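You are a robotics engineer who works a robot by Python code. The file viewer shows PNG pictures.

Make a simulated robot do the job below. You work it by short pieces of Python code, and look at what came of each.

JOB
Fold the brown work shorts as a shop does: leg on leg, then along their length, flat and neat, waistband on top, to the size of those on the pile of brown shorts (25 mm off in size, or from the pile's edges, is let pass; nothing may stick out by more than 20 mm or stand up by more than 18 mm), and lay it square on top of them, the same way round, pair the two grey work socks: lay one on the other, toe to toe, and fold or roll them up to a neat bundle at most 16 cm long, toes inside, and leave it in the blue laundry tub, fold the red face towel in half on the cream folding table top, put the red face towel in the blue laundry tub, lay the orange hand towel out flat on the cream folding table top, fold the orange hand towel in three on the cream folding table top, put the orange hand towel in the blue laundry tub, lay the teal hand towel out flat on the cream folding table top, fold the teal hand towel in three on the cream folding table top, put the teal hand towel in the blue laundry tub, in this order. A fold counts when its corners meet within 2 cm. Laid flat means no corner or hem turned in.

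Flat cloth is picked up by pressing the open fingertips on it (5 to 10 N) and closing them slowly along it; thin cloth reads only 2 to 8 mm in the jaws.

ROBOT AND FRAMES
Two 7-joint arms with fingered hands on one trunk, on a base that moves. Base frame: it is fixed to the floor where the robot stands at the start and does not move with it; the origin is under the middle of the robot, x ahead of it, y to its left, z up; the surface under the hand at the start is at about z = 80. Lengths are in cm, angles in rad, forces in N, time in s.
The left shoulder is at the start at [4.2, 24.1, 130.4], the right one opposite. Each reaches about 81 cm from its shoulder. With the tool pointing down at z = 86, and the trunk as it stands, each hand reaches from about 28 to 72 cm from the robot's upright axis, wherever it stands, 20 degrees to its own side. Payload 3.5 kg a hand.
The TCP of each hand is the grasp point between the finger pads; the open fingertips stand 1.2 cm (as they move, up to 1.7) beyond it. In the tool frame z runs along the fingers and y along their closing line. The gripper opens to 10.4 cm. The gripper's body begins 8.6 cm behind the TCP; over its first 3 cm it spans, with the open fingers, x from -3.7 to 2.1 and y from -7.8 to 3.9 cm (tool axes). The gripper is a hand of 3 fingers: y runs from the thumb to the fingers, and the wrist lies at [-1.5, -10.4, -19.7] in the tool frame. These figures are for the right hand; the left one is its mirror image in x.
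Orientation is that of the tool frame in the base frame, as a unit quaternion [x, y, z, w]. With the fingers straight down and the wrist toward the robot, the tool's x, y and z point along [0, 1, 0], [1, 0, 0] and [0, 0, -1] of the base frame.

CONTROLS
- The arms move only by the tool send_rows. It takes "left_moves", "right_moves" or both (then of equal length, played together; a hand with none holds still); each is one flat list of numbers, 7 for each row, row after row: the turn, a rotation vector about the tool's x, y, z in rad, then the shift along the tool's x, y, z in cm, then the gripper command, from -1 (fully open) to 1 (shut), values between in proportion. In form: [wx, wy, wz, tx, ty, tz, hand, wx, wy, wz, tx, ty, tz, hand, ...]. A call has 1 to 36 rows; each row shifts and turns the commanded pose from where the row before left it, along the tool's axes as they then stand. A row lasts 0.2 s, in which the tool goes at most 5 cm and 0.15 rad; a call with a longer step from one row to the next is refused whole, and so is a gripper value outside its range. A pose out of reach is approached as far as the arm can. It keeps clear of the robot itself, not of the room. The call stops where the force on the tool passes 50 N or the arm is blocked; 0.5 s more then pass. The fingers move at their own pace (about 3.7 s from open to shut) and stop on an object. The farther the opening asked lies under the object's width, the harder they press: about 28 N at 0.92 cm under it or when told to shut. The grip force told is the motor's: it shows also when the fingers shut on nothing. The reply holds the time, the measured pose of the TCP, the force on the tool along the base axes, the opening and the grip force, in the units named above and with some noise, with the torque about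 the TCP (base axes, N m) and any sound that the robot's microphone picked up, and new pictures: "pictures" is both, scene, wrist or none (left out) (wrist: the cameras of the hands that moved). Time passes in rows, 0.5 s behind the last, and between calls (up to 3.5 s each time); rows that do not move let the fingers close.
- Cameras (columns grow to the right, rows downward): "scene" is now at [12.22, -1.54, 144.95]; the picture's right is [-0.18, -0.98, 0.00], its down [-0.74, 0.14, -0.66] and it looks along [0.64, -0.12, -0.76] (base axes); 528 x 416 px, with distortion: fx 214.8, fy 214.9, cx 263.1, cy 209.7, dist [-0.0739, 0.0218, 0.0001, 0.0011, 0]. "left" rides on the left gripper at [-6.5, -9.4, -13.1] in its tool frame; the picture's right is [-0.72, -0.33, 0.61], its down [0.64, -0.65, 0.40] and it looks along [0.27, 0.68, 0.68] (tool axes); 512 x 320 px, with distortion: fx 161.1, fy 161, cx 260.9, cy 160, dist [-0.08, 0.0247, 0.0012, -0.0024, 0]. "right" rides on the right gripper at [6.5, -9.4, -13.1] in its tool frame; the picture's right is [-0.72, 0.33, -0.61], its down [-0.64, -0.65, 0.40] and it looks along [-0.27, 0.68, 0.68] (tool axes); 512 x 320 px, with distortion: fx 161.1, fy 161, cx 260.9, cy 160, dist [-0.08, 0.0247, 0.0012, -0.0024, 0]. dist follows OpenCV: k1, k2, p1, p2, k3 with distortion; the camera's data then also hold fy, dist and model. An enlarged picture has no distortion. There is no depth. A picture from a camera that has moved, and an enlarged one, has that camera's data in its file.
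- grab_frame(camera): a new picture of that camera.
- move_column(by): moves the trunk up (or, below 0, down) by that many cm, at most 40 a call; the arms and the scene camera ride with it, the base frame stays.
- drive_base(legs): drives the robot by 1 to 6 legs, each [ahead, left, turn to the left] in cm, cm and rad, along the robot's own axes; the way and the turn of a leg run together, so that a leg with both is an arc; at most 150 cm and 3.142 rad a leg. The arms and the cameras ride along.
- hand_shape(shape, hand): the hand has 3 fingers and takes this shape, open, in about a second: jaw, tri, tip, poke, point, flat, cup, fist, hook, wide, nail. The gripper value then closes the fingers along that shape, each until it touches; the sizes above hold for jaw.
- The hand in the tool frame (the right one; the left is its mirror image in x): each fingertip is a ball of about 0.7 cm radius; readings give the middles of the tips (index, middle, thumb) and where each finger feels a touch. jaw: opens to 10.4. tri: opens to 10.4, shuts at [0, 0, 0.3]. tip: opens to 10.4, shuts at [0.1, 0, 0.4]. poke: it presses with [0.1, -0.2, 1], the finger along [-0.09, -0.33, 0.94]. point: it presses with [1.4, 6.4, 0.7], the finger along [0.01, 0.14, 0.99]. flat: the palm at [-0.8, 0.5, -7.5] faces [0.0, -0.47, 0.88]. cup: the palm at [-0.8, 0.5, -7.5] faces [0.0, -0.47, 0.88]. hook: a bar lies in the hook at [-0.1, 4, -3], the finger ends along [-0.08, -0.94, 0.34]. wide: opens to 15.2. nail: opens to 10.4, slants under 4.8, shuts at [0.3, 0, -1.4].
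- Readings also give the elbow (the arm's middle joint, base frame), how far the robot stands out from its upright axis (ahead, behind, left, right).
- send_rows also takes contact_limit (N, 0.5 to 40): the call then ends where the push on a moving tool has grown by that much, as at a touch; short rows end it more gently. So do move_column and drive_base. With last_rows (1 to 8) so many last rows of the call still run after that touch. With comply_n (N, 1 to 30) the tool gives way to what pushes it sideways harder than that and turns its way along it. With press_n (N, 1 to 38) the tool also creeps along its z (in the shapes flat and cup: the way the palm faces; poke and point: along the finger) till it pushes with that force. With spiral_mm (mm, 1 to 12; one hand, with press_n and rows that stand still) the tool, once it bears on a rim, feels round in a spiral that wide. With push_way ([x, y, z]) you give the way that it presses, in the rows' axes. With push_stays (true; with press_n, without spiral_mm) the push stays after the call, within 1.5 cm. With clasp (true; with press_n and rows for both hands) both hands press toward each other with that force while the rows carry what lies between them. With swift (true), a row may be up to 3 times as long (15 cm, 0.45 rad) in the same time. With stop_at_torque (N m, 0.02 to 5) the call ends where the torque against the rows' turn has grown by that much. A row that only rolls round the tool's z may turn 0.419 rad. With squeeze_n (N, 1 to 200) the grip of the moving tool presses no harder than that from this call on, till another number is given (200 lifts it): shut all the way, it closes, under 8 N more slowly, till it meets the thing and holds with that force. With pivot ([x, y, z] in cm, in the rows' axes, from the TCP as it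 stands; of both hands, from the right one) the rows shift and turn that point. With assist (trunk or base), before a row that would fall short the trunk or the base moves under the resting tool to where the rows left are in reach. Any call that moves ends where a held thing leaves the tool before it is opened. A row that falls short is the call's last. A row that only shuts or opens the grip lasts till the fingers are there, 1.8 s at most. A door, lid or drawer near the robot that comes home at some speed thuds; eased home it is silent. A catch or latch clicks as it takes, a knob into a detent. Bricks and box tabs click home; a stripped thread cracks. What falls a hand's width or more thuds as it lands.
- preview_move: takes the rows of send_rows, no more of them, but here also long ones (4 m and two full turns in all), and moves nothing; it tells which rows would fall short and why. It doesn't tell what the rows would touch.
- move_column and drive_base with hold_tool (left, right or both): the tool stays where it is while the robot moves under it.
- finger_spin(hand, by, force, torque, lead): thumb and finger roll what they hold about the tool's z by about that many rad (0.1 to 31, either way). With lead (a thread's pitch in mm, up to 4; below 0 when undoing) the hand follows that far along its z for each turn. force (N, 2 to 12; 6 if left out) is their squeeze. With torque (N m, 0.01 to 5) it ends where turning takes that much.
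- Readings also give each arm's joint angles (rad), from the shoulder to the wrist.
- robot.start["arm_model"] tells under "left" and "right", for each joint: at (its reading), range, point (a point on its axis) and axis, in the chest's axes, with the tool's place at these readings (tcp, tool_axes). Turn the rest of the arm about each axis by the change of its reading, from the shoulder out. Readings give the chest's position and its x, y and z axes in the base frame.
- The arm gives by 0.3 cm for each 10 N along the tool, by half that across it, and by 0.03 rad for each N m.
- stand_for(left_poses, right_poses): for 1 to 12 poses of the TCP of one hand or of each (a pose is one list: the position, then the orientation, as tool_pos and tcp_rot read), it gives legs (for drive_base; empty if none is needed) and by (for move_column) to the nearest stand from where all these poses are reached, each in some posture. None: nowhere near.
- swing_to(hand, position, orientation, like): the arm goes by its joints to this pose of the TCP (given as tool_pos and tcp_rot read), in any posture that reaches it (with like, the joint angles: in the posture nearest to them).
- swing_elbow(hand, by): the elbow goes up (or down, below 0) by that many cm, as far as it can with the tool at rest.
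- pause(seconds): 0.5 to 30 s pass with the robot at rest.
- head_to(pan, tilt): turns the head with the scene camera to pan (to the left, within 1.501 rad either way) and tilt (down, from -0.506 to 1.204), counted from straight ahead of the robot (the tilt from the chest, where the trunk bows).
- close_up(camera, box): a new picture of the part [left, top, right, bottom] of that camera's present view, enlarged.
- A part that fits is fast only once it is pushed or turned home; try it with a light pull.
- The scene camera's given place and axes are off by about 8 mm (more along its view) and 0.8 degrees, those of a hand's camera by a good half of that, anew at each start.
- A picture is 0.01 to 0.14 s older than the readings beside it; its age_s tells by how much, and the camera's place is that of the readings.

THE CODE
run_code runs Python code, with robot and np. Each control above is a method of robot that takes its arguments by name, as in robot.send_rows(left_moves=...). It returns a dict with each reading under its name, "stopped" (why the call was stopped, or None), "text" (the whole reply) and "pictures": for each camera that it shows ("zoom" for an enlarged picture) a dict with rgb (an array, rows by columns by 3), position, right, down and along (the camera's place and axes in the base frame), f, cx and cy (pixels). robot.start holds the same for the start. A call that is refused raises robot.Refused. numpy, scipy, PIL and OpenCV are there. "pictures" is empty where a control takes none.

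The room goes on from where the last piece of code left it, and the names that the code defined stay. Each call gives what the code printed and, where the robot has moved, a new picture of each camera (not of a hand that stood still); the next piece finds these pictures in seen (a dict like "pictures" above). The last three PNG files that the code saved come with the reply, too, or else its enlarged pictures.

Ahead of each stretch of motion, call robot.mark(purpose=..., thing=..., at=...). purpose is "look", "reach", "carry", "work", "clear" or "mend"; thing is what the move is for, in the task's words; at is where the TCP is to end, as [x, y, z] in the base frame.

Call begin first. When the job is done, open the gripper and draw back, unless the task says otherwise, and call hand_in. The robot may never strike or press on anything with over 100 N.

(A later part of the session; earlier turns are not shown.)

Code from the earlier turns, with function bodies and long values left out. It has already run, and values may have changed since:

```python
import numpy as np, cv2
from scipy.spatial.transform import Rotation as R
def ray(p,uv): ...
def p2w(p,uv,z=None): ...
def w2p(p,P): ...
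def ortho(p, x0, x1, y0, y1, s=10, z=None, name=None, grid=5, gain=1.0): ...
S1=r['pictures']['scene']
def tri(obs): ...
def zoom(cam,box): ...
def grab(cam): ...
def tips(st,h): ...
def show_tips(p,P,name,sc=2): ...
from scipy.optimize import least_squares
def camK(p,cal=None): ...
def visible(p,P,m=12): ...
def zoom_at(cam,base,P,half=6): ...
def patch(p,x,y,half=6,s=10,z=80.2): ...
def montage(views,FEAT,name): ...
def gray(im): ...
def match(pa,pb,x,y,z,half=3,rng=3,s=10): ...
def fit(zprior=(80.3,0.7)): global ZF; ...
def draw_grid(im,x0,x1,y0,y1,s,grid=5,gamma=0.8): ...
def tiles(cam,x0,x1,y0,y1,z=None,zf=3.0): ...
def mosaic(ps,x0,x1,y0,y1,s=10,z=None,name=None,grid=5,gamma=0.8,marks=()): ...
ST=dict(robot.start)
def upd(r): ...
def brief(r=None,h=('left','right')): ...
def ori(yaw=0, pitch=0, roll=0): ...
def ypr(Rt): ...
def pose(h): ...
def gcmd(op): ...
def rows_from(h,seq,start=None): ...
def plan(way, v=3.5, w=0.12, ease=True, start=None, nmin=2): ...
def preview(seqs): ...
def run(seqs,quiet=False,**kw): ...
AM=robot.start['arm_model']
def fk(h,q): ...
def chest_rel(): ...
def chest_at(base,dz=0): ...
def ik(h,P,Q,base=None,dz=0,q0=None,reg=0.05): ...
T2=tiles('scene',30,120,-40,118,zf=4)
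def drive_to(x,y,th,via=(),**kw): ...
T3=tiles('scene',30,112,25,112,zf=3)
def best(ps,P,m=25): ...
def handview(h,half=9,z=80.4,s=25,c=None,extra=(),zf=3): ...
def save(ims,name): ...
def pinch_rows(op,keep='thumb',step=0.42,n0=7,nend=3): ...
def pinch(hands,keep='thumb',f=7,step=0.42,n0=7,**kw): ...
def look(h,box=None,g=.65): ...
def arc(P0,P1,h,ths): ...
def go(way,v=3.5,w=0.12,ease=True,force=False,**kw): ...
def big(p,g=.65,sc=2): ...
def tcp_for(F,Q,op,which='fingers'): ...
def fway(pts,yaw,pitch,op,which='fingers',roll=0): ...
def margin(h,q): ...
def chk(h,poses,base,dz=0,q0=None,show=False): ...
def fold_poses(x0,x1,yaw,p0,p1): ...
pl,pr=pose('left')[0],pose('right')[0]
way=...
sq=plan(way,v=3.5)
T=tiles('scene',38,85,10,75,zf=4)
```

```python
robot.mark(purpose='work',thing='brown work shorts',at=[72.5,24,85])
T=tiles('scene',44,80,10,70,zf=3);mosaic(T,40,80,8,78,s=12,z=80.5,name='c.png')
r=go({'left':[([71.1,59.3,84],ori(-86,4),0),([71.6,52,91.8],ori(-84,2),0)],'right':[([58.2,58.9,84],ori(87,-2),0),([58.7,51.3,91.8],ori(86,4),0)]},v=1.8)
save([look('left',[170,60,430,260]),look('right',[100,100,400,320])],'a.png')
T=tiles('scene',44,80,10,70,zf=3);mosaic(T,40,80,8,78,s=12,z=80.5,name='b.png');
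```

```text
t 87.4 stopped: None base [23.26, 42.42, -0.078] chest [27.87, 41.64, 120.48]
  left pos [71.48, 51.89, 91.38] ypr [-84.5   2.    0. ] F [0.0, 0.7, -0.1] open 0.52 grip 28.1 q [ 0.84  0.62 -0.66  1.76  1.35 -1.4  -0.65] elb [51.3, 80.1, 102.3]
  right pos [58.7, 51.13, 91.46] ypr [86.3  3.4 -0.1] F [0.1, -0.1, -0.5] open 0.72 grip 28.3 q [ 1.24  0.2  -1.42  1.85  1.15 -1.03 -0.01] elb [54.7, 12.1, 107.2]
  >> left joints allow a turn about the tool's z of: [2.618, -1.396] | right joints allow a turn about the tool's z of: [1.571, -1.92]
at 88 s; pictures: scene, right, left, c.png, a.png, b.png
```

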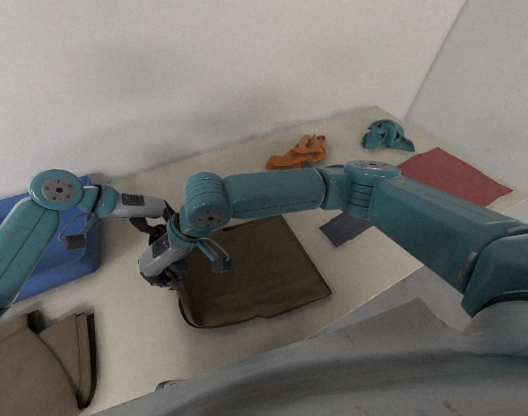

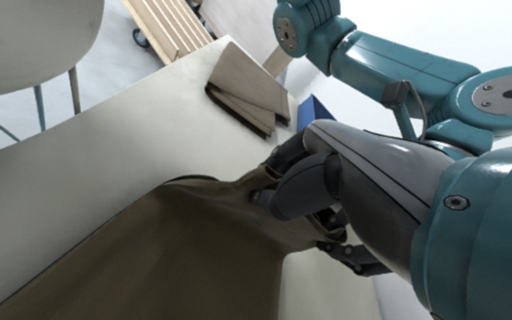

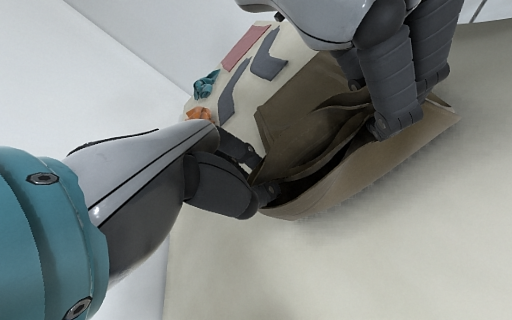

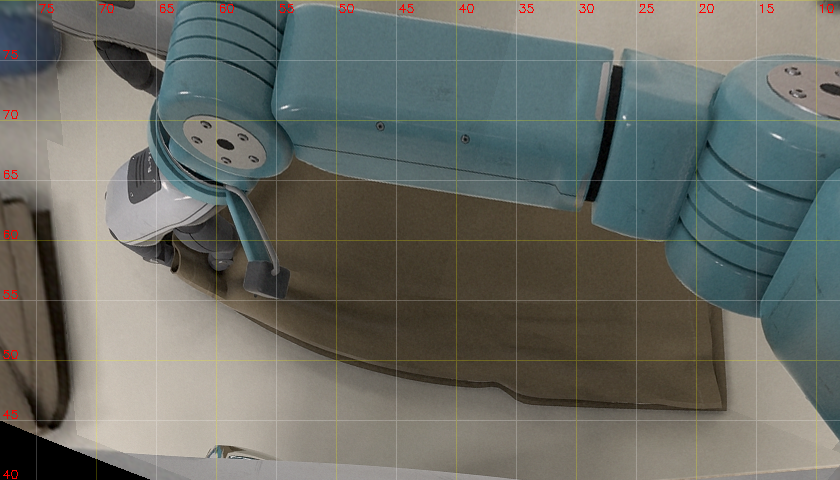

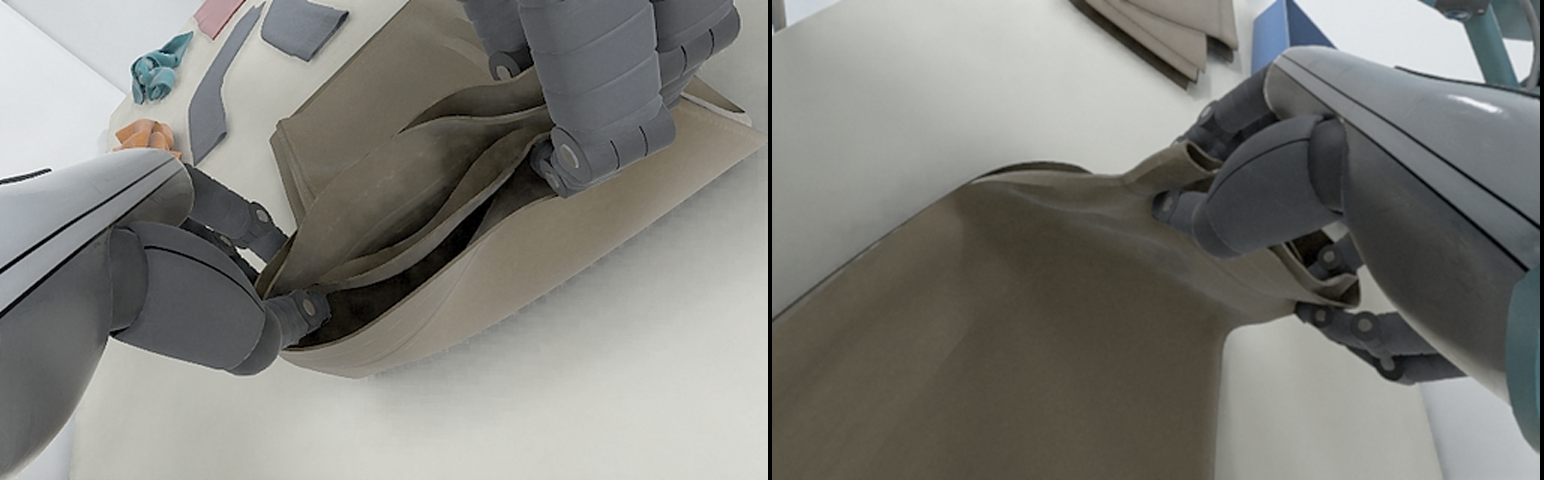

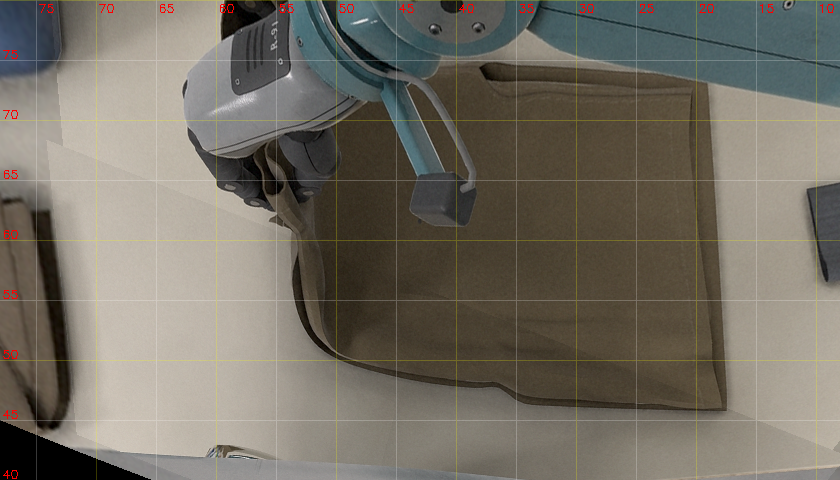

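```python
L=[([71.7,46,97.2],ori(-84,0),0),([71.8,41,100],ori(-83,-3),0),([72,35,95.5],ori(-82,-8),0),([72.2,29,89.5],ori(-82,-12),0),([72.3,25.5,86.2],ori(-82,-15),0)]
Rr=[([58.9,45.3,97.2],ori(86,8),0),([59,40.3,100],ori(86,12),0),([59.2,34.3,95.5],ori(86,18),0),([59.4,28.3,89.5],ori(86,24),0),([59.5,24.8,86.2],ori(86,28),0)]
r=go({'left':L,'right':Rr},v=1.9)
save([look('left',[170,60,512,320]),look('right',[0,60,400,320])],'a.png')
T=tiles('scene',44,80,10,70,zf=3);mosaic(T,40,80,8,78,s=14,z=81,name='b.png');
```

```text
t 92.4 stopped: None base [23.26, 42.42, -0.078] chest [27.9, 41.64, 120.39]
  left pos [72.35, 25.53, 86.06] ypr [-81.9 -15.2   0. ] F [1.2, -0.4, 0.2] open 0.49 grip 28.1 q [ 1.32 -0.22 -1.33  0.82  1.22 -1.19 -0.37] elb [57.9, 54.0, 110.0]
  right pos [59.44, 24.75, 86.01] ypr [85.9 27.9 -0.3] F [0.3, 0.3, -0.4] open 0.59 grip 28.0 q [ 0.66  1.02 -0.97  1.83  2.17 -0.85 -1.46] elb [36.3, -7.7, 105.6]
  >> left joints allow a turn about the tool's z of: [0.175, -1.222] | right joints allow a turn about the tool's z of: [0.524, -2.618]
at 93 s; pictures: scene, right, left, a.png, b.png
```

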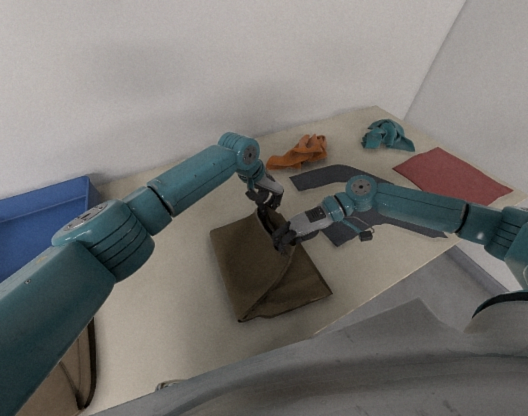

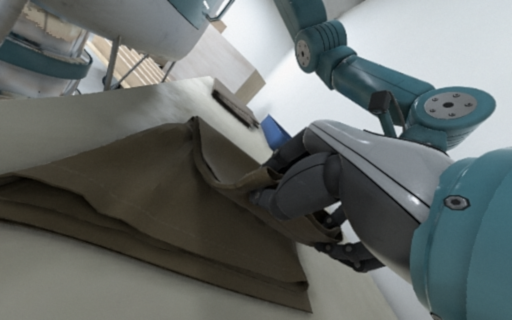

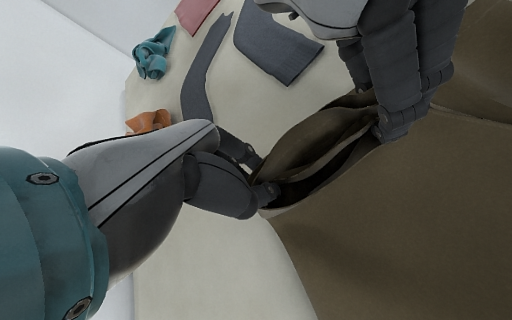

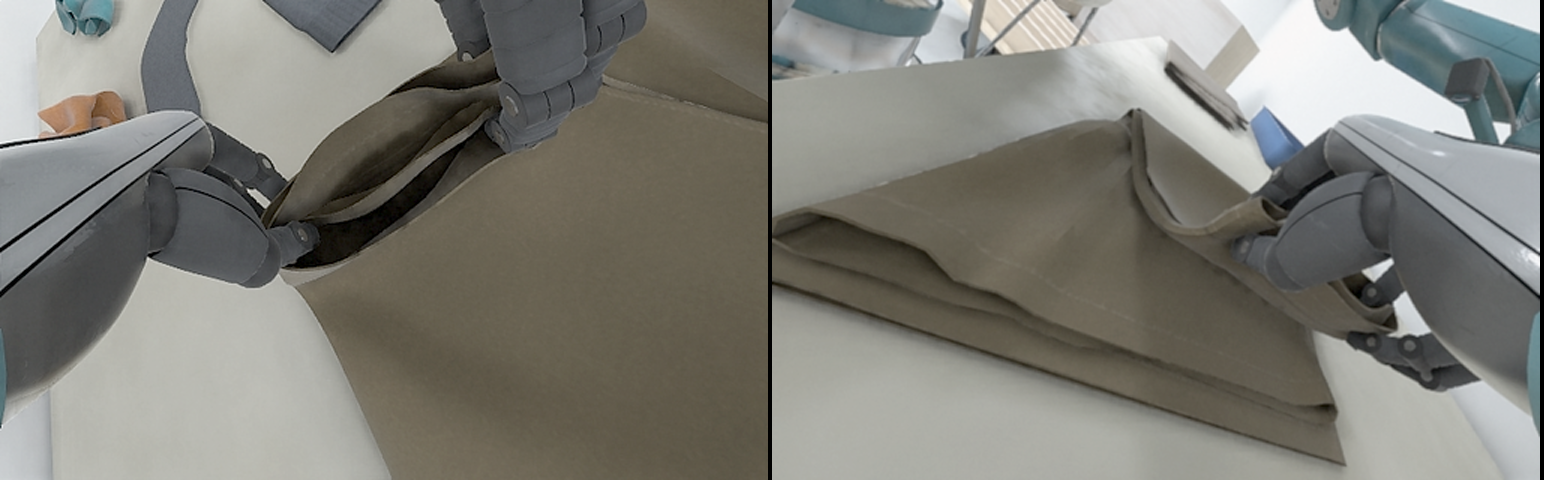

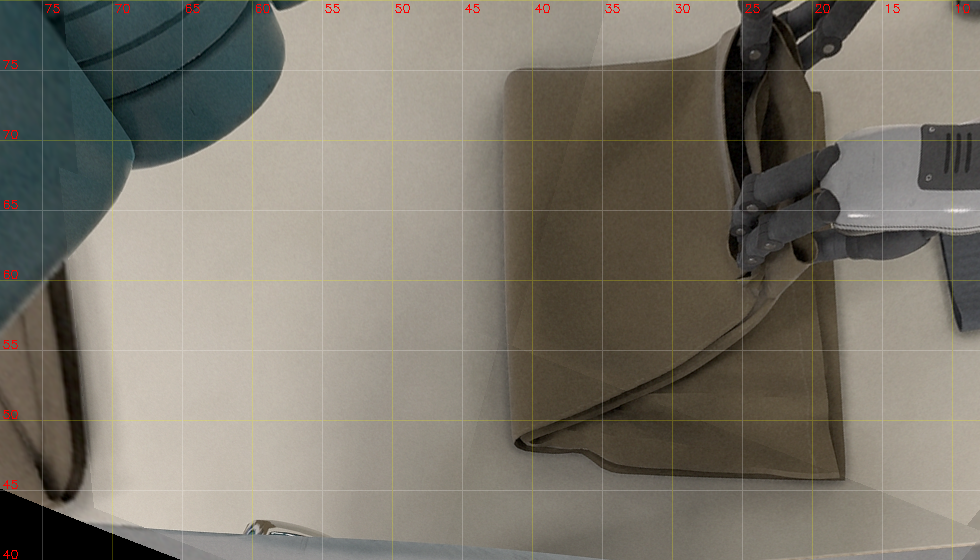

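```python
r=go({'left':[([72.4,22.4,83.7],ori(-80,-24),0)],'right':[([59.6,21.7,83.7],ori(86,40),0)]},v=1.2,w=.07)
robot.mark(purpose='clear',thing='brown work shorts',at=[72,17,91])
r=go({'left':[([72.4,21.0,84.0],ori(-80,-24),2.2),([72.4,17.5,85.5],ori(-78,-22),3),([72,16.5,90],ori(-76,-15),3.5)],
      'right':[([59.6,20.3,84.1],ori(86,40),2.2),([59.6,16.5,85.7],ori(84,38),3),([59,13.5,90],ori(80,28),3.5)]},v=1.5)
T=tiles('scene',44,80,10,70,zf=3);mosaic(T,40,80,8,58,s=18,z=81.5,name='b.png');
save([look('left',[250,60,512,320]),look('right',[0,60,330,320])],'a.png')
```

```text
PREVIEW: left hand would fall short: row 4, 5, 6 (row 4: joint 2 at its end (1 is at the shoulder); short by 1.1 cm and 0.035 rad; the last pose is in reach with the trunk moved by -20.0 cm; with assist the robot looks for a place from which the rows are in reach)
left fingertips at the last pose, as now bent (base frame): [[71.6, 21.3, 82.9], [73.6, 22.3, 83.5], [71.6, 22.4, 83.8]]
right fingertips at the last pose, as now bent (base frame): [[59.2, 22.9, 84.1], [60.8, 22.8, 84.2], [59.7, 21.5, 83.4]]
Traceback (most recent call last):
  File "code48", line 1, in <module>
    r=go({'left':[([72.4,22.4,83.7],ori(-80,-24),0)],'right':[([59.6,21.7,83.7],ori(86,40),0)]},v=1.2,w=.07)
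  File "code23", line 10, in go
    if not force: raise RuntimeError('not run')
                  ^^^^^^^^^^^^^^^^^^^^^^^^^^^^^
RuntimeError: not run
at 93 s; pictures: scene
```

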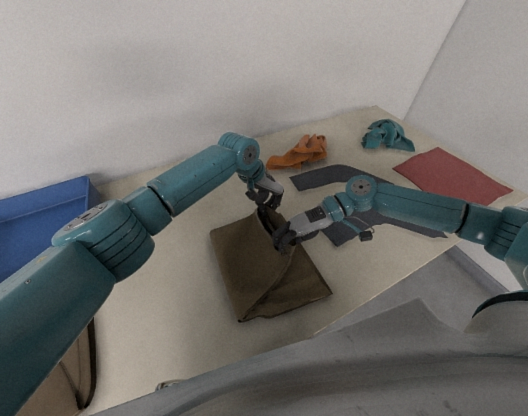

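```python
r=go({'left':[([72.4,22.4,83.7],ori(-80,-10),0)],'right':[([59.6,21.7,83.7],ori(86,40),0)]},v=1.2,w=.07)
robot.mark(purpose='clear',thing='brown work shorts',at=[72,18,90])
r=go({'left':[([72.4,20.6,84.0],ori(-80,-4),2.2),([72.2,17.8,85.3],ori(-78,6),3),([71.5,18,90],ori(-76,6),3.5)],
      'right':[([59.6,20.3,84.1],ori(86,40),2.2),([59.6,16.5,85.7],ori(84,38),3),([59,13.5,90],ori(80,28),3.5)]},v=1.5)
T=tiles('scene',44,80,10,70,zf=3);mosaic(T,40,80,8,58,s=18,z=81.5,name='b.png');
save([look('left',[250,60,512,320]),look('right',[0,60,330,320])],'a.png')
```

```text
t 94.2 stopped: None base [23.26, 42.42, -0.08] chest [27.88, 41.65, 120.44]
  left pos [72.47, 22.45, 83.68] ypr [-80.1 -10.1  -0. ] F [0.1, 0.3, 0.1] open 0.49 grip 28.0 q [ 1.31 -0.3  -1.43  0.66  1.33 -1.   -0.42] elb [56.8, 51.8, 109.9]
  right pos [59.52, 21.78, 83.71] ypr [85.6 40.4  0.4] F [0.5, 0.1, -0.1] open 0.59 grip 27.5 q [ 0.49  0.94 -0.83  1.55  2.46 -1.08 -1.83] elb [34.8, -6.3, 102.8]
  >> left joints allow a turn about the tool's z of: [0.175, -1.047] | right joints allow a turn about the tool's z of: [1.571, -1.92]
t 97.3 stopped: None base [23.26, 42.42, -0.08] chest [27.89, 41.64, 120.42]
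  left pos [71.45, 17.93, 90.08] ypr [-76.    6.3  -0.2] F [-0.6, 0.3, 0.1] open 3.32 grip 0.1 q [ 1.37 -0.14 -1.48  1.05  1.28 -0.77 -0.08] elb [59.1, 56.2, 110.9]
  right pos [59.04, 13.47, 90.05] ypr [80.3 27.8  0. ] F [0.2, 0.4, 0.1] open 3.29 grip 0.0 q [ 0.52  1.29 -0.78  1.78  2.45 -1.   -1.64] elb [31.6, -11.3, 111.4]
  >> left joints allow a turn about the tool's z of: [0.524, -1.222] | right joints allow a turn about the tool's z of: [0.873, -2.269]
at 97 s; pictures: scene, right, left, b.png, a.png
```

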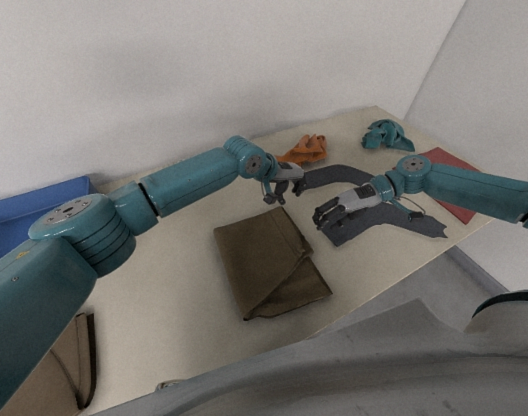

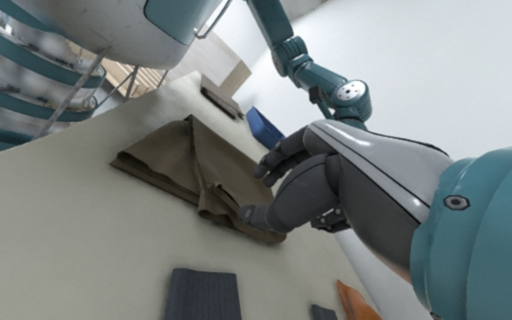

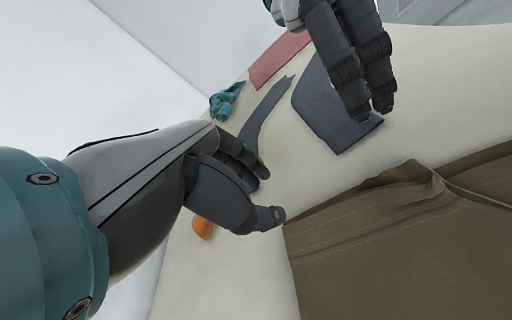

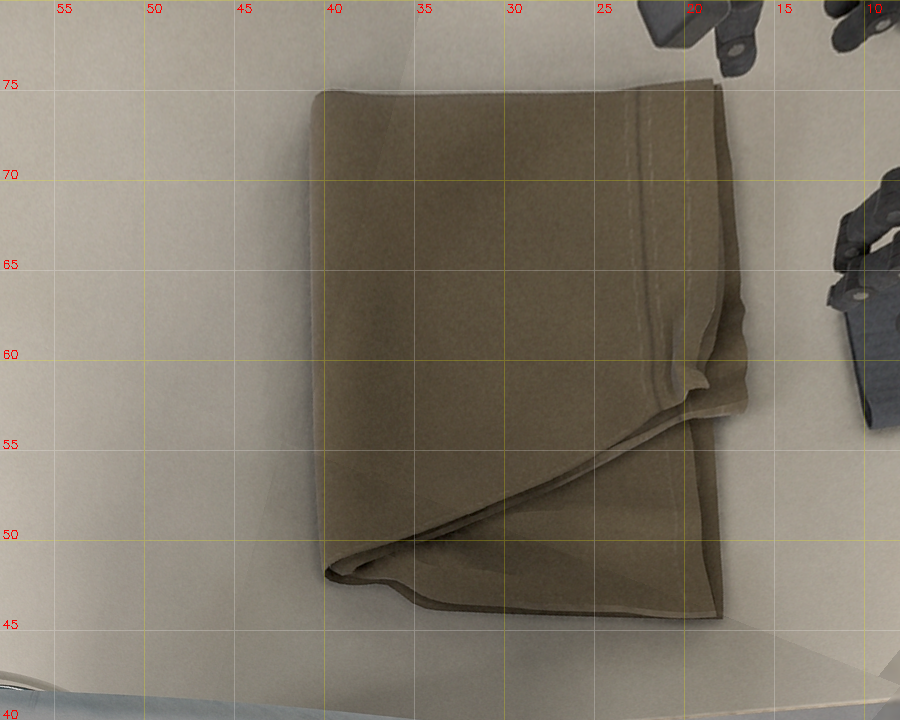

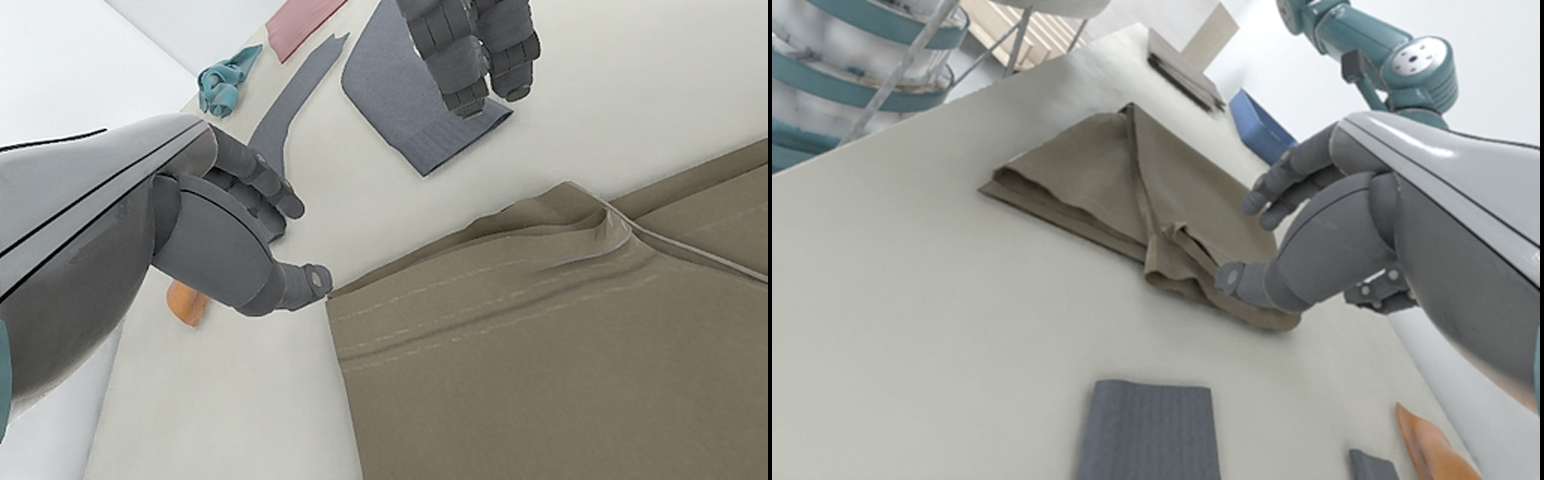

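```python
save([big(zoom('scene',[255,215,343,285]),sc=1.6),big(zoom('right',[160,160,290,260]),sc=1.6)],'a.png')
TP=tiles('scene',33,70,68,108,zf=3)
ims=[draw_grid(mosaic(ps,33,69,67,109,s=13,z=82.6),33,69,67,109,13) for ps in (T2,T3,TP)]
save(ims,'b.png')
save([big(zoom('right',[180,70,260,130]),sc=1.6),big(zoom('right',[100,90,220,190]),sc=1.6)],'c.png')
```

```text
at 97 s; pictures: a.png, b.png, c.png
```

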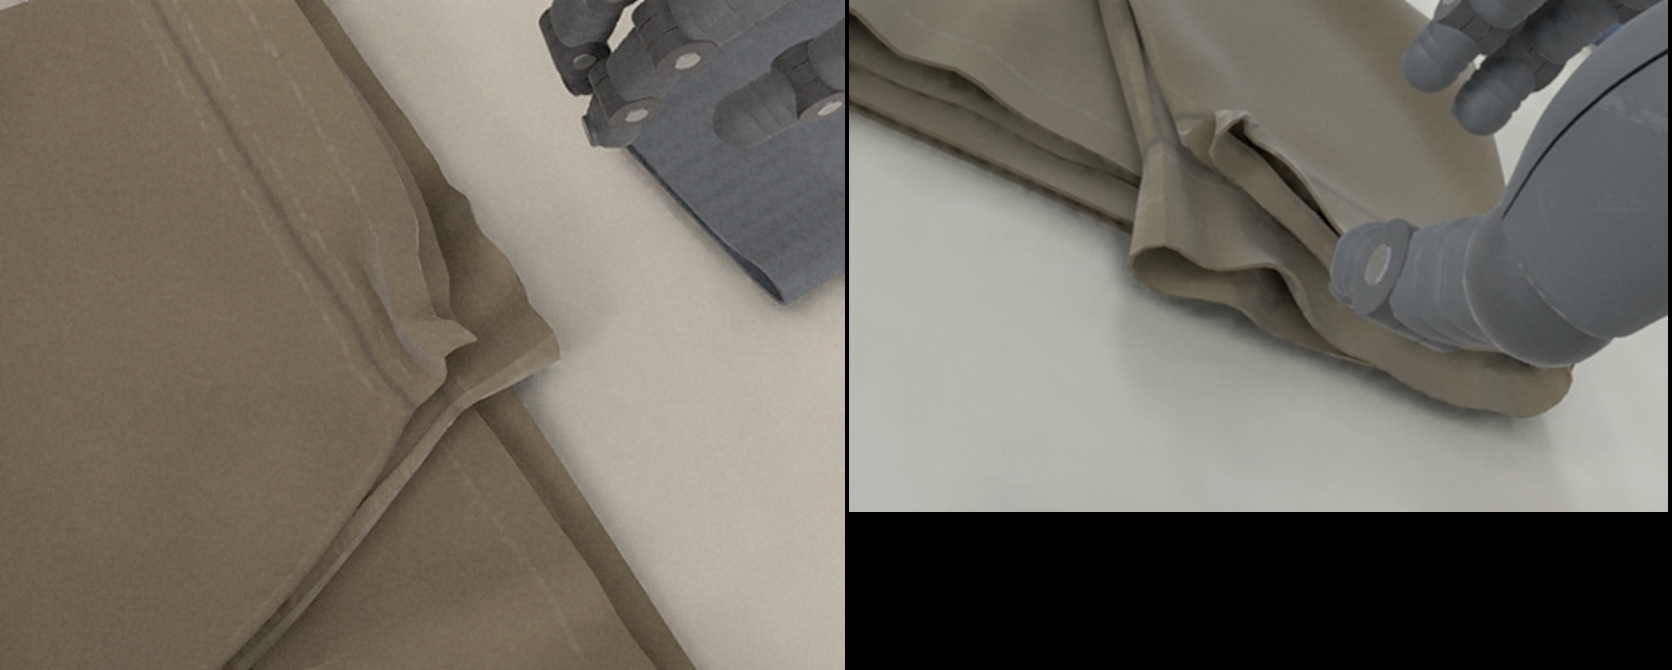

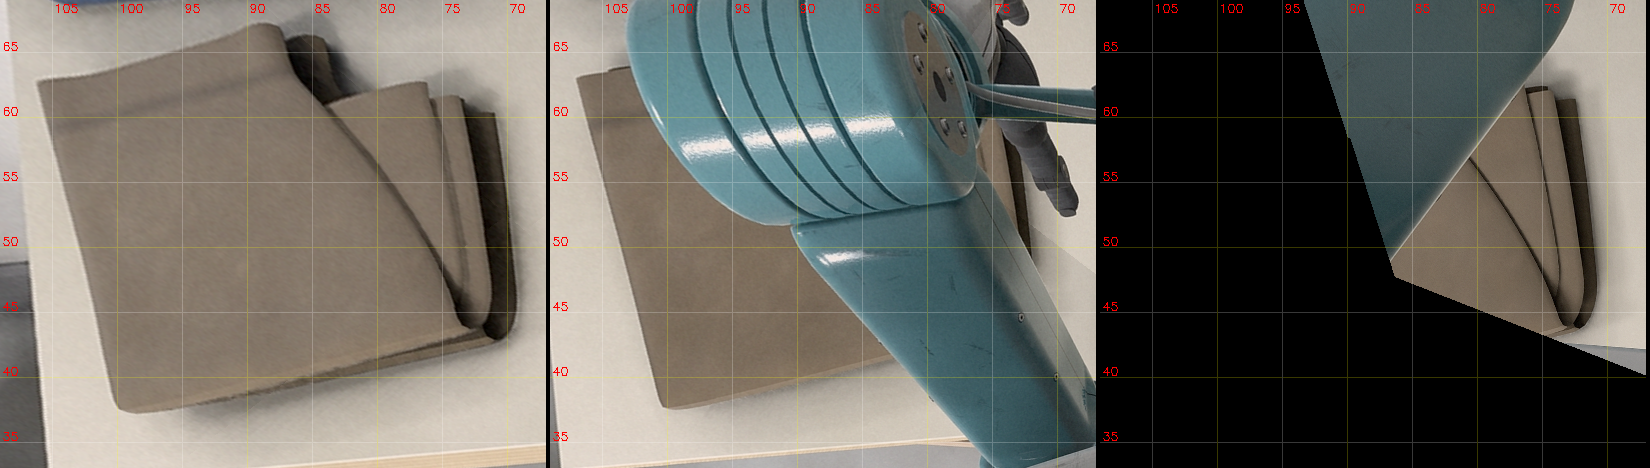

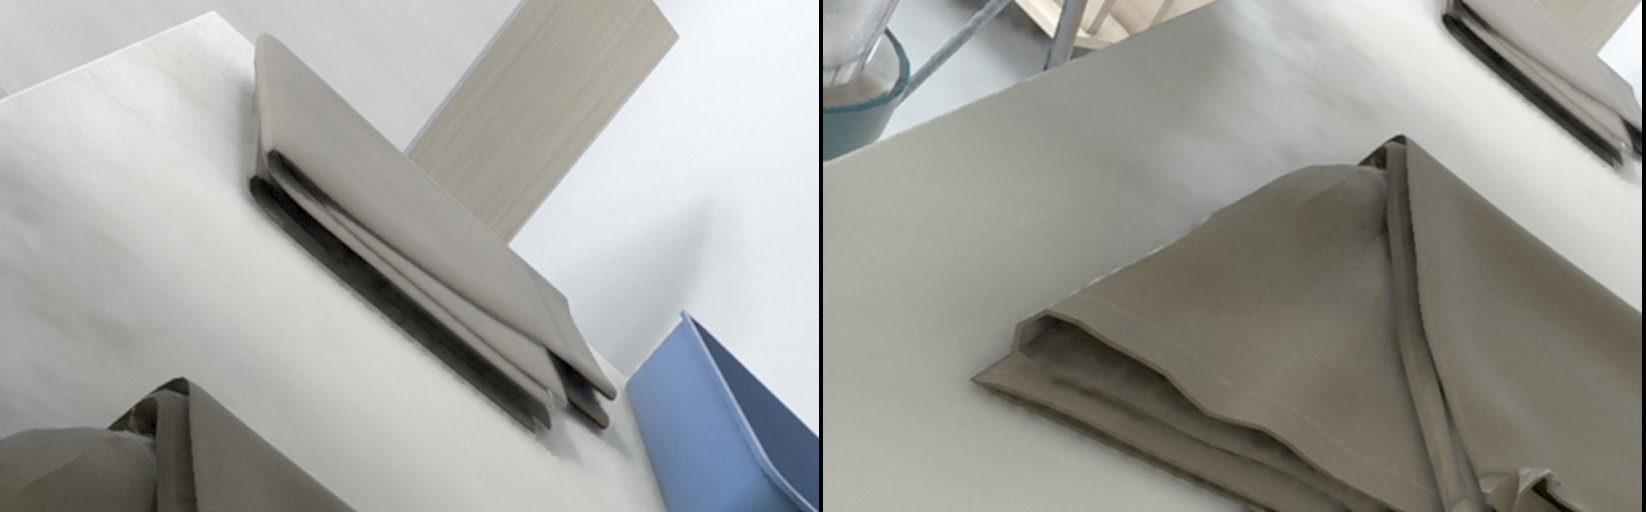

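```python
def o2uv(ps,x,y,z):
    p=best(ps,[x,y,z]);return (p,w2p(p,[x,y,z])[0])
for n,o in {'creaseL':[(T2,37.7,99.9),(T3,37.9,101.2)],'waistL':[(T2,62.8,106.2),(T3,63.1,107.0)],'hemA':[(T2,62.7,76.2),(TP,62.2,76.2)],'hemB':[(T2,61.6,73.3),(TP,62.3,74.6)],'hemC':[(T2,60.3,71.0),(TP,61.4,72.5)]}.items():
    print(n,tri([o2uv(ps,x,y,82.6) for ps,x,y in o]))
ims=[draw_grid(mosaic([p],-60,140,40,260,s=2.4,z=0),-60,140,40,260,2.4,grid=20) for p in (S1,T3[0],grab('right'))]
save(ims,'a.png')
res=[]
for bx in (6,10,14,18):
  for by in (66,72,78):
    for th in (-.5,-.65,-.8,-.95):
        base=(bx,by,th)
        a=chk('left',[([71.7,38.5,82],ori(-86,12)),([71.7,36,82],ori(-86,35)),([71.7,38,110],ori(-86,25))],base);b=chk('right',[([52.7,38,82],ori(-86,12)),([52.7,35.5,82],ori(-86,35)),([52.7,37.5,110],ori(-86,25))],base)
        res.append((max(a[0],b[0]),-min(a[1],b[1]),base,a,b))
for r_ in sorted(res,key=lambda t:(round(t[0],1),t[1]))[:8]: print(r_[2],np.array(r_[3]),np.array(r_[4]))
```

```text
creaseL (array([ 38.16, 102.27,  81.38]), [0.17, 0.17])
waistL (array([ 63.67, 108.01,  81.66]), [0.03, 0.03])
hemA (array([62.19, 75.82, 82.96]), [0.2, 0.2])
hemB (array([63.31, 75.85, 80.69]), [0.09, 0.09])
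hemC (array([62.54, 74.08, 80.16]), [0.02, 0.02])
(18, 78, -0.65) [  0.    0.4 102.2] [ 1.17  0.02 94.8 ]
(14, 78, -0.65) [  1.59   0.16 106.  ] [ 1.2   0.02 96.5 ]
(10, 78, -0.8) [  1.11   0.16 105.9 ] [  2.05   0.02 103.5 ]
(18, 78, -0.5) [  2.32   0.15 106.2 ] [ 0.    0.02 92.5 ]
(14, 78, -0.8) [  0.    0.6 101.3] [ 2.47  0.02 98.7 ]
(18, 78, -0.8) [ 0.   0.7 99.1] [ 2.46  0.02 95.1 ]
(14, 78, -0.95) [ 0.    0.87 99.  ] [  2.94   0.02 102.  ]
(18, 72, -0.5) [  0.     0.39 101.4 ] [ 3.24  0.02 92.5 ]
at 97 s; pictures: a.png
```

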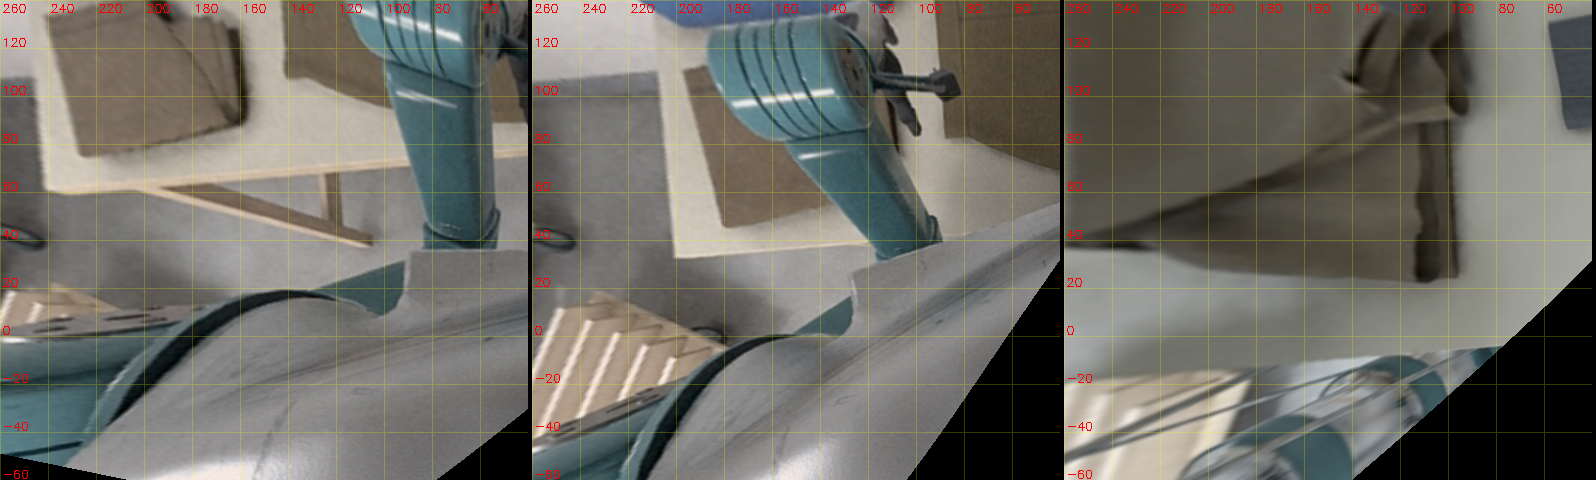

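```python
res=[]
for bx in (8,12,16,20):
  for by in (62,66,70):
    for th in (-.4,-.55,-.7,-.85):
      for yl,yr in ((-86,-86),(-80,-76)):
        base=(bx,by,th)
        a=chk('left',[([71.7,38.5,82],ori(yl,12)),([71.7,36,82],ori(yl,32)),([71.7,35,98],ori(yl+10,20))],base);b=chk('right',[([52.7,38,82],ori(yr,12)),([52.7,35.5,82],ori(yr,32)),([53,31.7,98],ori(yr+10,20))],base)
        res.append((max(a[0],b[0]),-min(a[1],b[1]),base,a,b,yl))
for r_ in sorted(res,key=lambda t:(round(t[0],1),t[1]))[:10]: print(r_[2],np.array(r_[3]),np.array(r_[4]),r_[5])
r=robot.stand_for(left_poses=[[71.7,38.5,82]+list(ori(-86,12).as_quat()),[71.7,36,82]+list(ori(-86,32).as_quat())],right_poses=[[52.7,38,82]+list(ori(-86,12).as_quat()),[52.7,35.5,82]+list(ori(-86,32).as_quat())]);print(r['legs'],r['by'])
```

```text
(12, 66, -0.55) [  0.     0.66 100.9 ] [ 0.    0.13 94.8 ] -80
(12, 70, -0.7) [  0.     0.78 100.2 ] [ 0.    0.12 96.8 ] -80
(8, 66, -0.55) [  0.02   0.18 106.  ] [ 0.    0.11 98.2 ] -80
(16, 70, -0.7) [ 0.    0.82 99.7 ] [ 0.   0.1 95.8] -86
(16, 70, -0.85) [  0.     0.79 103.  ] [ 0.   0.1 96.3] -80
(16, 66, -0.7) [  0.     0.83 105.7 ] [ 0.    0.08 95.1 ] -80
(16, 70, -0.7) [  0.     0.89 100.7 ] [ 0.    0.08 96.2 ] -80
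(12, 66, -0.7) [ 0.    0.91 99.8 ] [ 0.    0.07 97.5 ] -80
(20, 70, -0.85) [  0.     0.66 100.2 ] [ 0.    0.07 96.1 ] -80
(12, 62, -0.55) [ 0.    0.79 99.9 ] [ 0.    0.06 95.8 ] -80
[[0.0, 0.0, 0.262]] -10.0
at 97 s; pictures: scene
```

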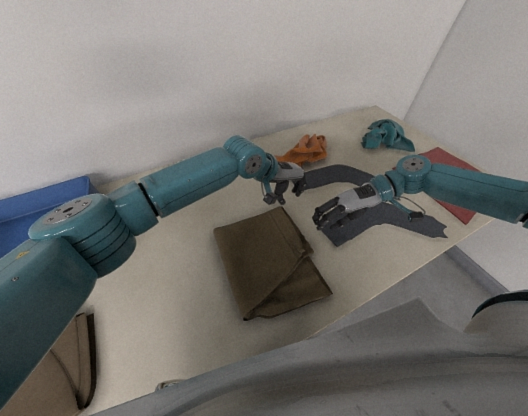

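```python
def via_base(P,Q,nb):
    # pose now that ends at (P,Q) after the base has driven to nb
    cb=ST['robot x, y, heading'];Rr=R.from_euler('z',cb[2]-nb[2])
    return Rr.apply(np.array(P,float)-[nb[0],nb[1],0])+[cb[0],cb[1],0],Rr*Q
robot.mark(purpose='reach',thing='brown work shorts (crease)',at=[71.7,38.5,82])
NB=(11.5,68,-0.62)
chk('right',[([52.7,38,82],ori(-78,12)),([52.7,35.5,82],ori(-78,32)),([53,31.7,98],ori(-68,20))],NB,q0=[.7,.1,-.5,1.8,0,-1.3,.5],show=True)
PL,QL=via_base([71.7,41,91],ori(-84,14),NB);PR,QR=via_base([52.7,40.5,91],ori(-78,14),NB);print(PL,ypr(QL),PR,ypr(QR))
way={'left':[([80,36,93],ori(-64,10),5),(PL,QL,7)],'right':[([64,22,93],ori(15,18),5),(PR,QR,7)]}
sq=plan(way,v=4,w=.135);preview(sq);print(len(sq['left']))
```

```text
right [52.7 38.  82. ] [ 0.55 -0.37 -0.71  1.23 -0.85 -1.68  1.38] 0.0 [20.82 47.01 96.03]
    right [52.7 35.5 82. ] [ 0.58 -0.31 -0.93  1.06 -1.02 -1.69  1.61] 0.0 [20.69 45.52 95.8 ]
    right [53.  31.7 98. ] [ 0.66 -0.33 -0.61  1.66 -0.88 -1.76  0.85] 0.0 [22.43 44.02 97.15]
[88.78 50.21 91.  ] [-53.06  14.     0.  ] [72.74 40.02 91.  ] [-47.06  14.     0.  ]
preview: right hand would fall short: row 18, 19 (row 18: the arm would meet the robot's body; short by 0.5 cm and 0.017 rad; the last pose is in reach with the trunk moved by 10.0 cm; with assist the robot looks for a place from which the rows are in reach)
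left fingertips at the last pose, as now bent (base frame): [[89.7, 48.0, 91.3], [91.1, 48.9, 91.3], [87.3, 52.2, 90.2]]
right fingertips at the last pose, as now bent (base frame): [[74.9, 38.5, 91.3], [73.7, 37.4, 91.3], [71.2, 41.7, 90.2]]
19
at 97 s; pictures: scene
```

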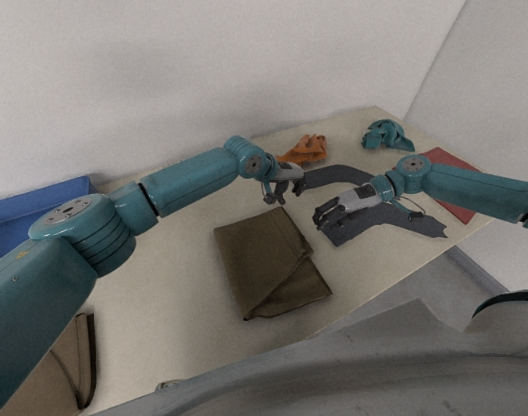

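```python
def ik2(h,P,Q,base=None,dz=0,q0=None,mg=0.12):
    c,A=chest_at(base if base is not None else ST['robot x, y, heading'],dz)
    if dz: # the chest bows with the height
        th=(base if base is not None else ST['robot x, y, heading'])[2];Rz=R.from_euler('z',th).as_matrix()
        c=c+Rz@[-0.233*dz,0,0];A=Rz@R.from_euler('y',0.0066*dz).as_matrix()@Rz.T@A
    p=A.T@(np.array(P)-c);M=A.T@Q.as_matrix();lim=np.array(AM[h]['range']).copy()
    lo=lim[:,0]+mg;hi=lim[:,1]-mg;lo[3]=0.45
    q0=np.clip(np.array([.7,.4,-.5,1.6,.3,-1.3,.3] if q0 is None else q0),lo+1e-3,hi-1e-3)
    def res(q):
        a,B,_=fk(h,q);return np.r_[a-p,30*cv2.Rodrigues(M.T@B)[0].ravel(),0.04*(q-q0),30*max(0,(0.0-0.3*np.clip((q[0]-.5)/.7,0,1))-q[1])]
    o=least_squares(res,q0,bounds=(lo,hi),max_nfev=40)
    return o.x,np.linalg.norm(np.r_[o.fun[:6],o.fun[-1]]),fk(h,o.x)[2]@A.T+c
def chk2(h,poses,base,dz=0,q0=None,show=False):
    worst=0;q=q0
    for P,Q in poses:
        q,e,pts=ik2(h,P,Q,base,dz,q);worst=max(worst,e)
        if show: print('   ',h,np.round(P,1),q,round(e,2),pts[3])
    return round(float(worst),2)
def posesC(yl,yr,p1=28):
    return ([([71.7,38.5,82],ori(yl,12)),([71.7,36,82],ori(yl,p1)),([71.7,38,96],ori(yl+10,15))],[([52.7,38,82],ori(yr,12)),([52.7,35.5,82],ori(yr,p1)),([53,34.7,96],ori(yr+10,15))])
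res=[]
for bx in (12,16,20,23):
  for by in (58,63,68,72):
    for th in (-.1,-.2,-.3,-.4,-.5):
        base=(bx,by,th);pl,pr=posesC(-82,-74)
        a=chk2('left',pl,base);b=chk2('right',pr,base);res.append((a+b,base,a,b))
for r_ in sorted(res)[:12]: print(r_)
```

```text
(1.05, (16, 72, -0.5), 0.0, 1.05)
(1.13, (23, 72, -0.4), 0.0, 1.13)
(1.17, (20, 72, -0.4), 0.0, 1.17)
(1.24, (23, 72, -0.5), 0.0, 1.24)
(1.32, (20, 72, -0.5), 0.0, 1.32)
(1.93, (12, 68, -0.5), 0.0, 1.93)
(2.0999999999999996, (12, 72, -0.5), 2.01, 0.09)
(2.27, (20, 72, -0.3), 1.24, 1.03)
(2.33, (20, 68, -0.3), 0.0, 2.33)
(2.35, (23, 68, -0.4), 0.0, 2.35)
(2.44, (23, 72, -0.3), 0.0, 2.44)
(2.53, (12, 58, -0.5), 0.0, 2.53)
at 97 s; pictures: none, as the robot has not moved
```

```python
def posesC(yl,yr,p1=28):
    return ([([71.7,38.5,82],ori(yl,12)),([71.7,36,82],ori(yl,p1)),([71.7,38,96],ori(yl+10,15))],[([52,38,82],ori(yr,12)),([53.5,35.5,82],ori(yr,p1)),([53.8,34.7,96],ori(yr+10,15))])
res=[]
for bx in (10,14,18):
  for by in (56,61,66,70):
    for th in (-.25,-.35,-.45,-.55):
        base=(bx,by,th);pl,pr=posesC(-84,-58)
        a=chk2('left',pl,base);b=chk2('right',pr,base);res.append((a+b,base,a,b))
for r_ in sorted(res)[:16]: print(r_)
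```

```text
(0.0, (10, 66, -0.55), 0.0, 0.0)
(0.0, (14, 66, -0.55), 0.0, 0.0)
(0.0, (14, 66, -0.45), 0.0, 0.0)
(0.0, (14, 70, -0.55), 0.0, 0.0)
(0.0, (18, 70, -0.55), 0.0, 0.0)
(0.0, (18, 70, -0.45), 0.0, 0.0)
(0.15, (10, 61, -0.55), 0.0, 0.15)
(0.34, (18, 66, -0.35), 0.0, 0.34)
(0.35, (18, 66, -0.55), 0.0, 0.35)
(0.4, (18, 66, -0.45), 0.0, 0.4)
(0.64, (18, 70, -0.35), 0.64, 0.0)
(0.66, (10, 61, -0.45), 0.0, 0.66)
(1.1, (14, 70, -0.45), 1.1, 0.0)
(1.1600000000000001, (14, 66, -0.35), 1.09, 0.07)
(1.4, (14, 61, -0.55), 0.0, 1.4)
(1.4, (18, 66, -0.25), 0.51, 0.89)
at 97 s; pictures: none, as the robot has not moved
```

```python
NB=(13,67.5,-0.5)
PL,QL=via_base([71.7,40,90],ori(-84,12),NB);PR,QR=via_base([52,39,90],ori(-58,12),NB);print(PL,ypr(QL),PR,ypr(QR))
way={'left':[([79,32,92],ori(-68,10),5),(PL,QL,7)],'right':[([64,20,92],ori(22,18),5),(PR,QR,7)]}
r=go(way,v=4,w=.135)
r=drive_to(*NB)
upd(robot.head_to(pan=0.0,tilt=0.9))
T=tiles('scene',42,80,10,55,zf=3);mosaic(T,40,80,8,58,s=18,z=81.5,name='b.png');
save([handview('left',z=81.2),handview('right',z=81.2)],'a.png')
```

```text
[88.07 41.25 90.  ] [-59.94  12.     0.  ] [70.49 32.3  90.  ] [-33.94  12.    -0.  ]
t 101.4 stopped: None base [23.26, 42.42, -0.08] chest [27.88, 41.63, 120.41]
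  left pos [88.01, 41.32, 90.11] ypr [-60.2  11.6   0.1] F [-1.2, 0.2, 0.2] open 7.17 grip 0.1 q [ 1.33  0.35 -1.3   1.04  1.57 -0.72 -0.49] elb [59.9, 70.9, 110.2]
  right pos [70.51, 32.29, 90.08] ypr [-34.1  12.1   0.3] F [-0.5, -0.1, 0.5] open 7.21 grip 0.0 q [ 0.71  0.07 -1.    1.88 -0.37 -2.01  1.27] elb [45.8, 16.4, 95.7]
  >> left joints allow a turn about the tool's z of: [0.524, 0.0] | right joints allow a turn about the tool's z of: [0.175, -4.712]
legs [[-17.129, 21.255, -0.42]]
t 103.6 stopped: None base [13.19, 66.66, -0.495] chest [17.03, 64.74, 120.41]
  left pos [71.84, 40.04, 90.12] ypr [-84.1  11.6   0.2] F [-0.5, 1.1, 0.9] open 7.18 grip 0.0 q [ 1.33  0.35 -1.3   1.04  1.56 -0.71 -0.49] elb [58.1, 78.5, 110.2]
  right pos [52.2, 38.88, 90.05] ypr [-58.   12.    0.3] F [-0.1, 0.6, 0.6] open 7.21 grip 0.0 q [ 0.71  0.07 -1.    1.88 -0.37 -2.01  1.27] elb [23.2, 34.4, 95.7]
at 105 s; pictures: scene, right, left, b.png, a.png
```

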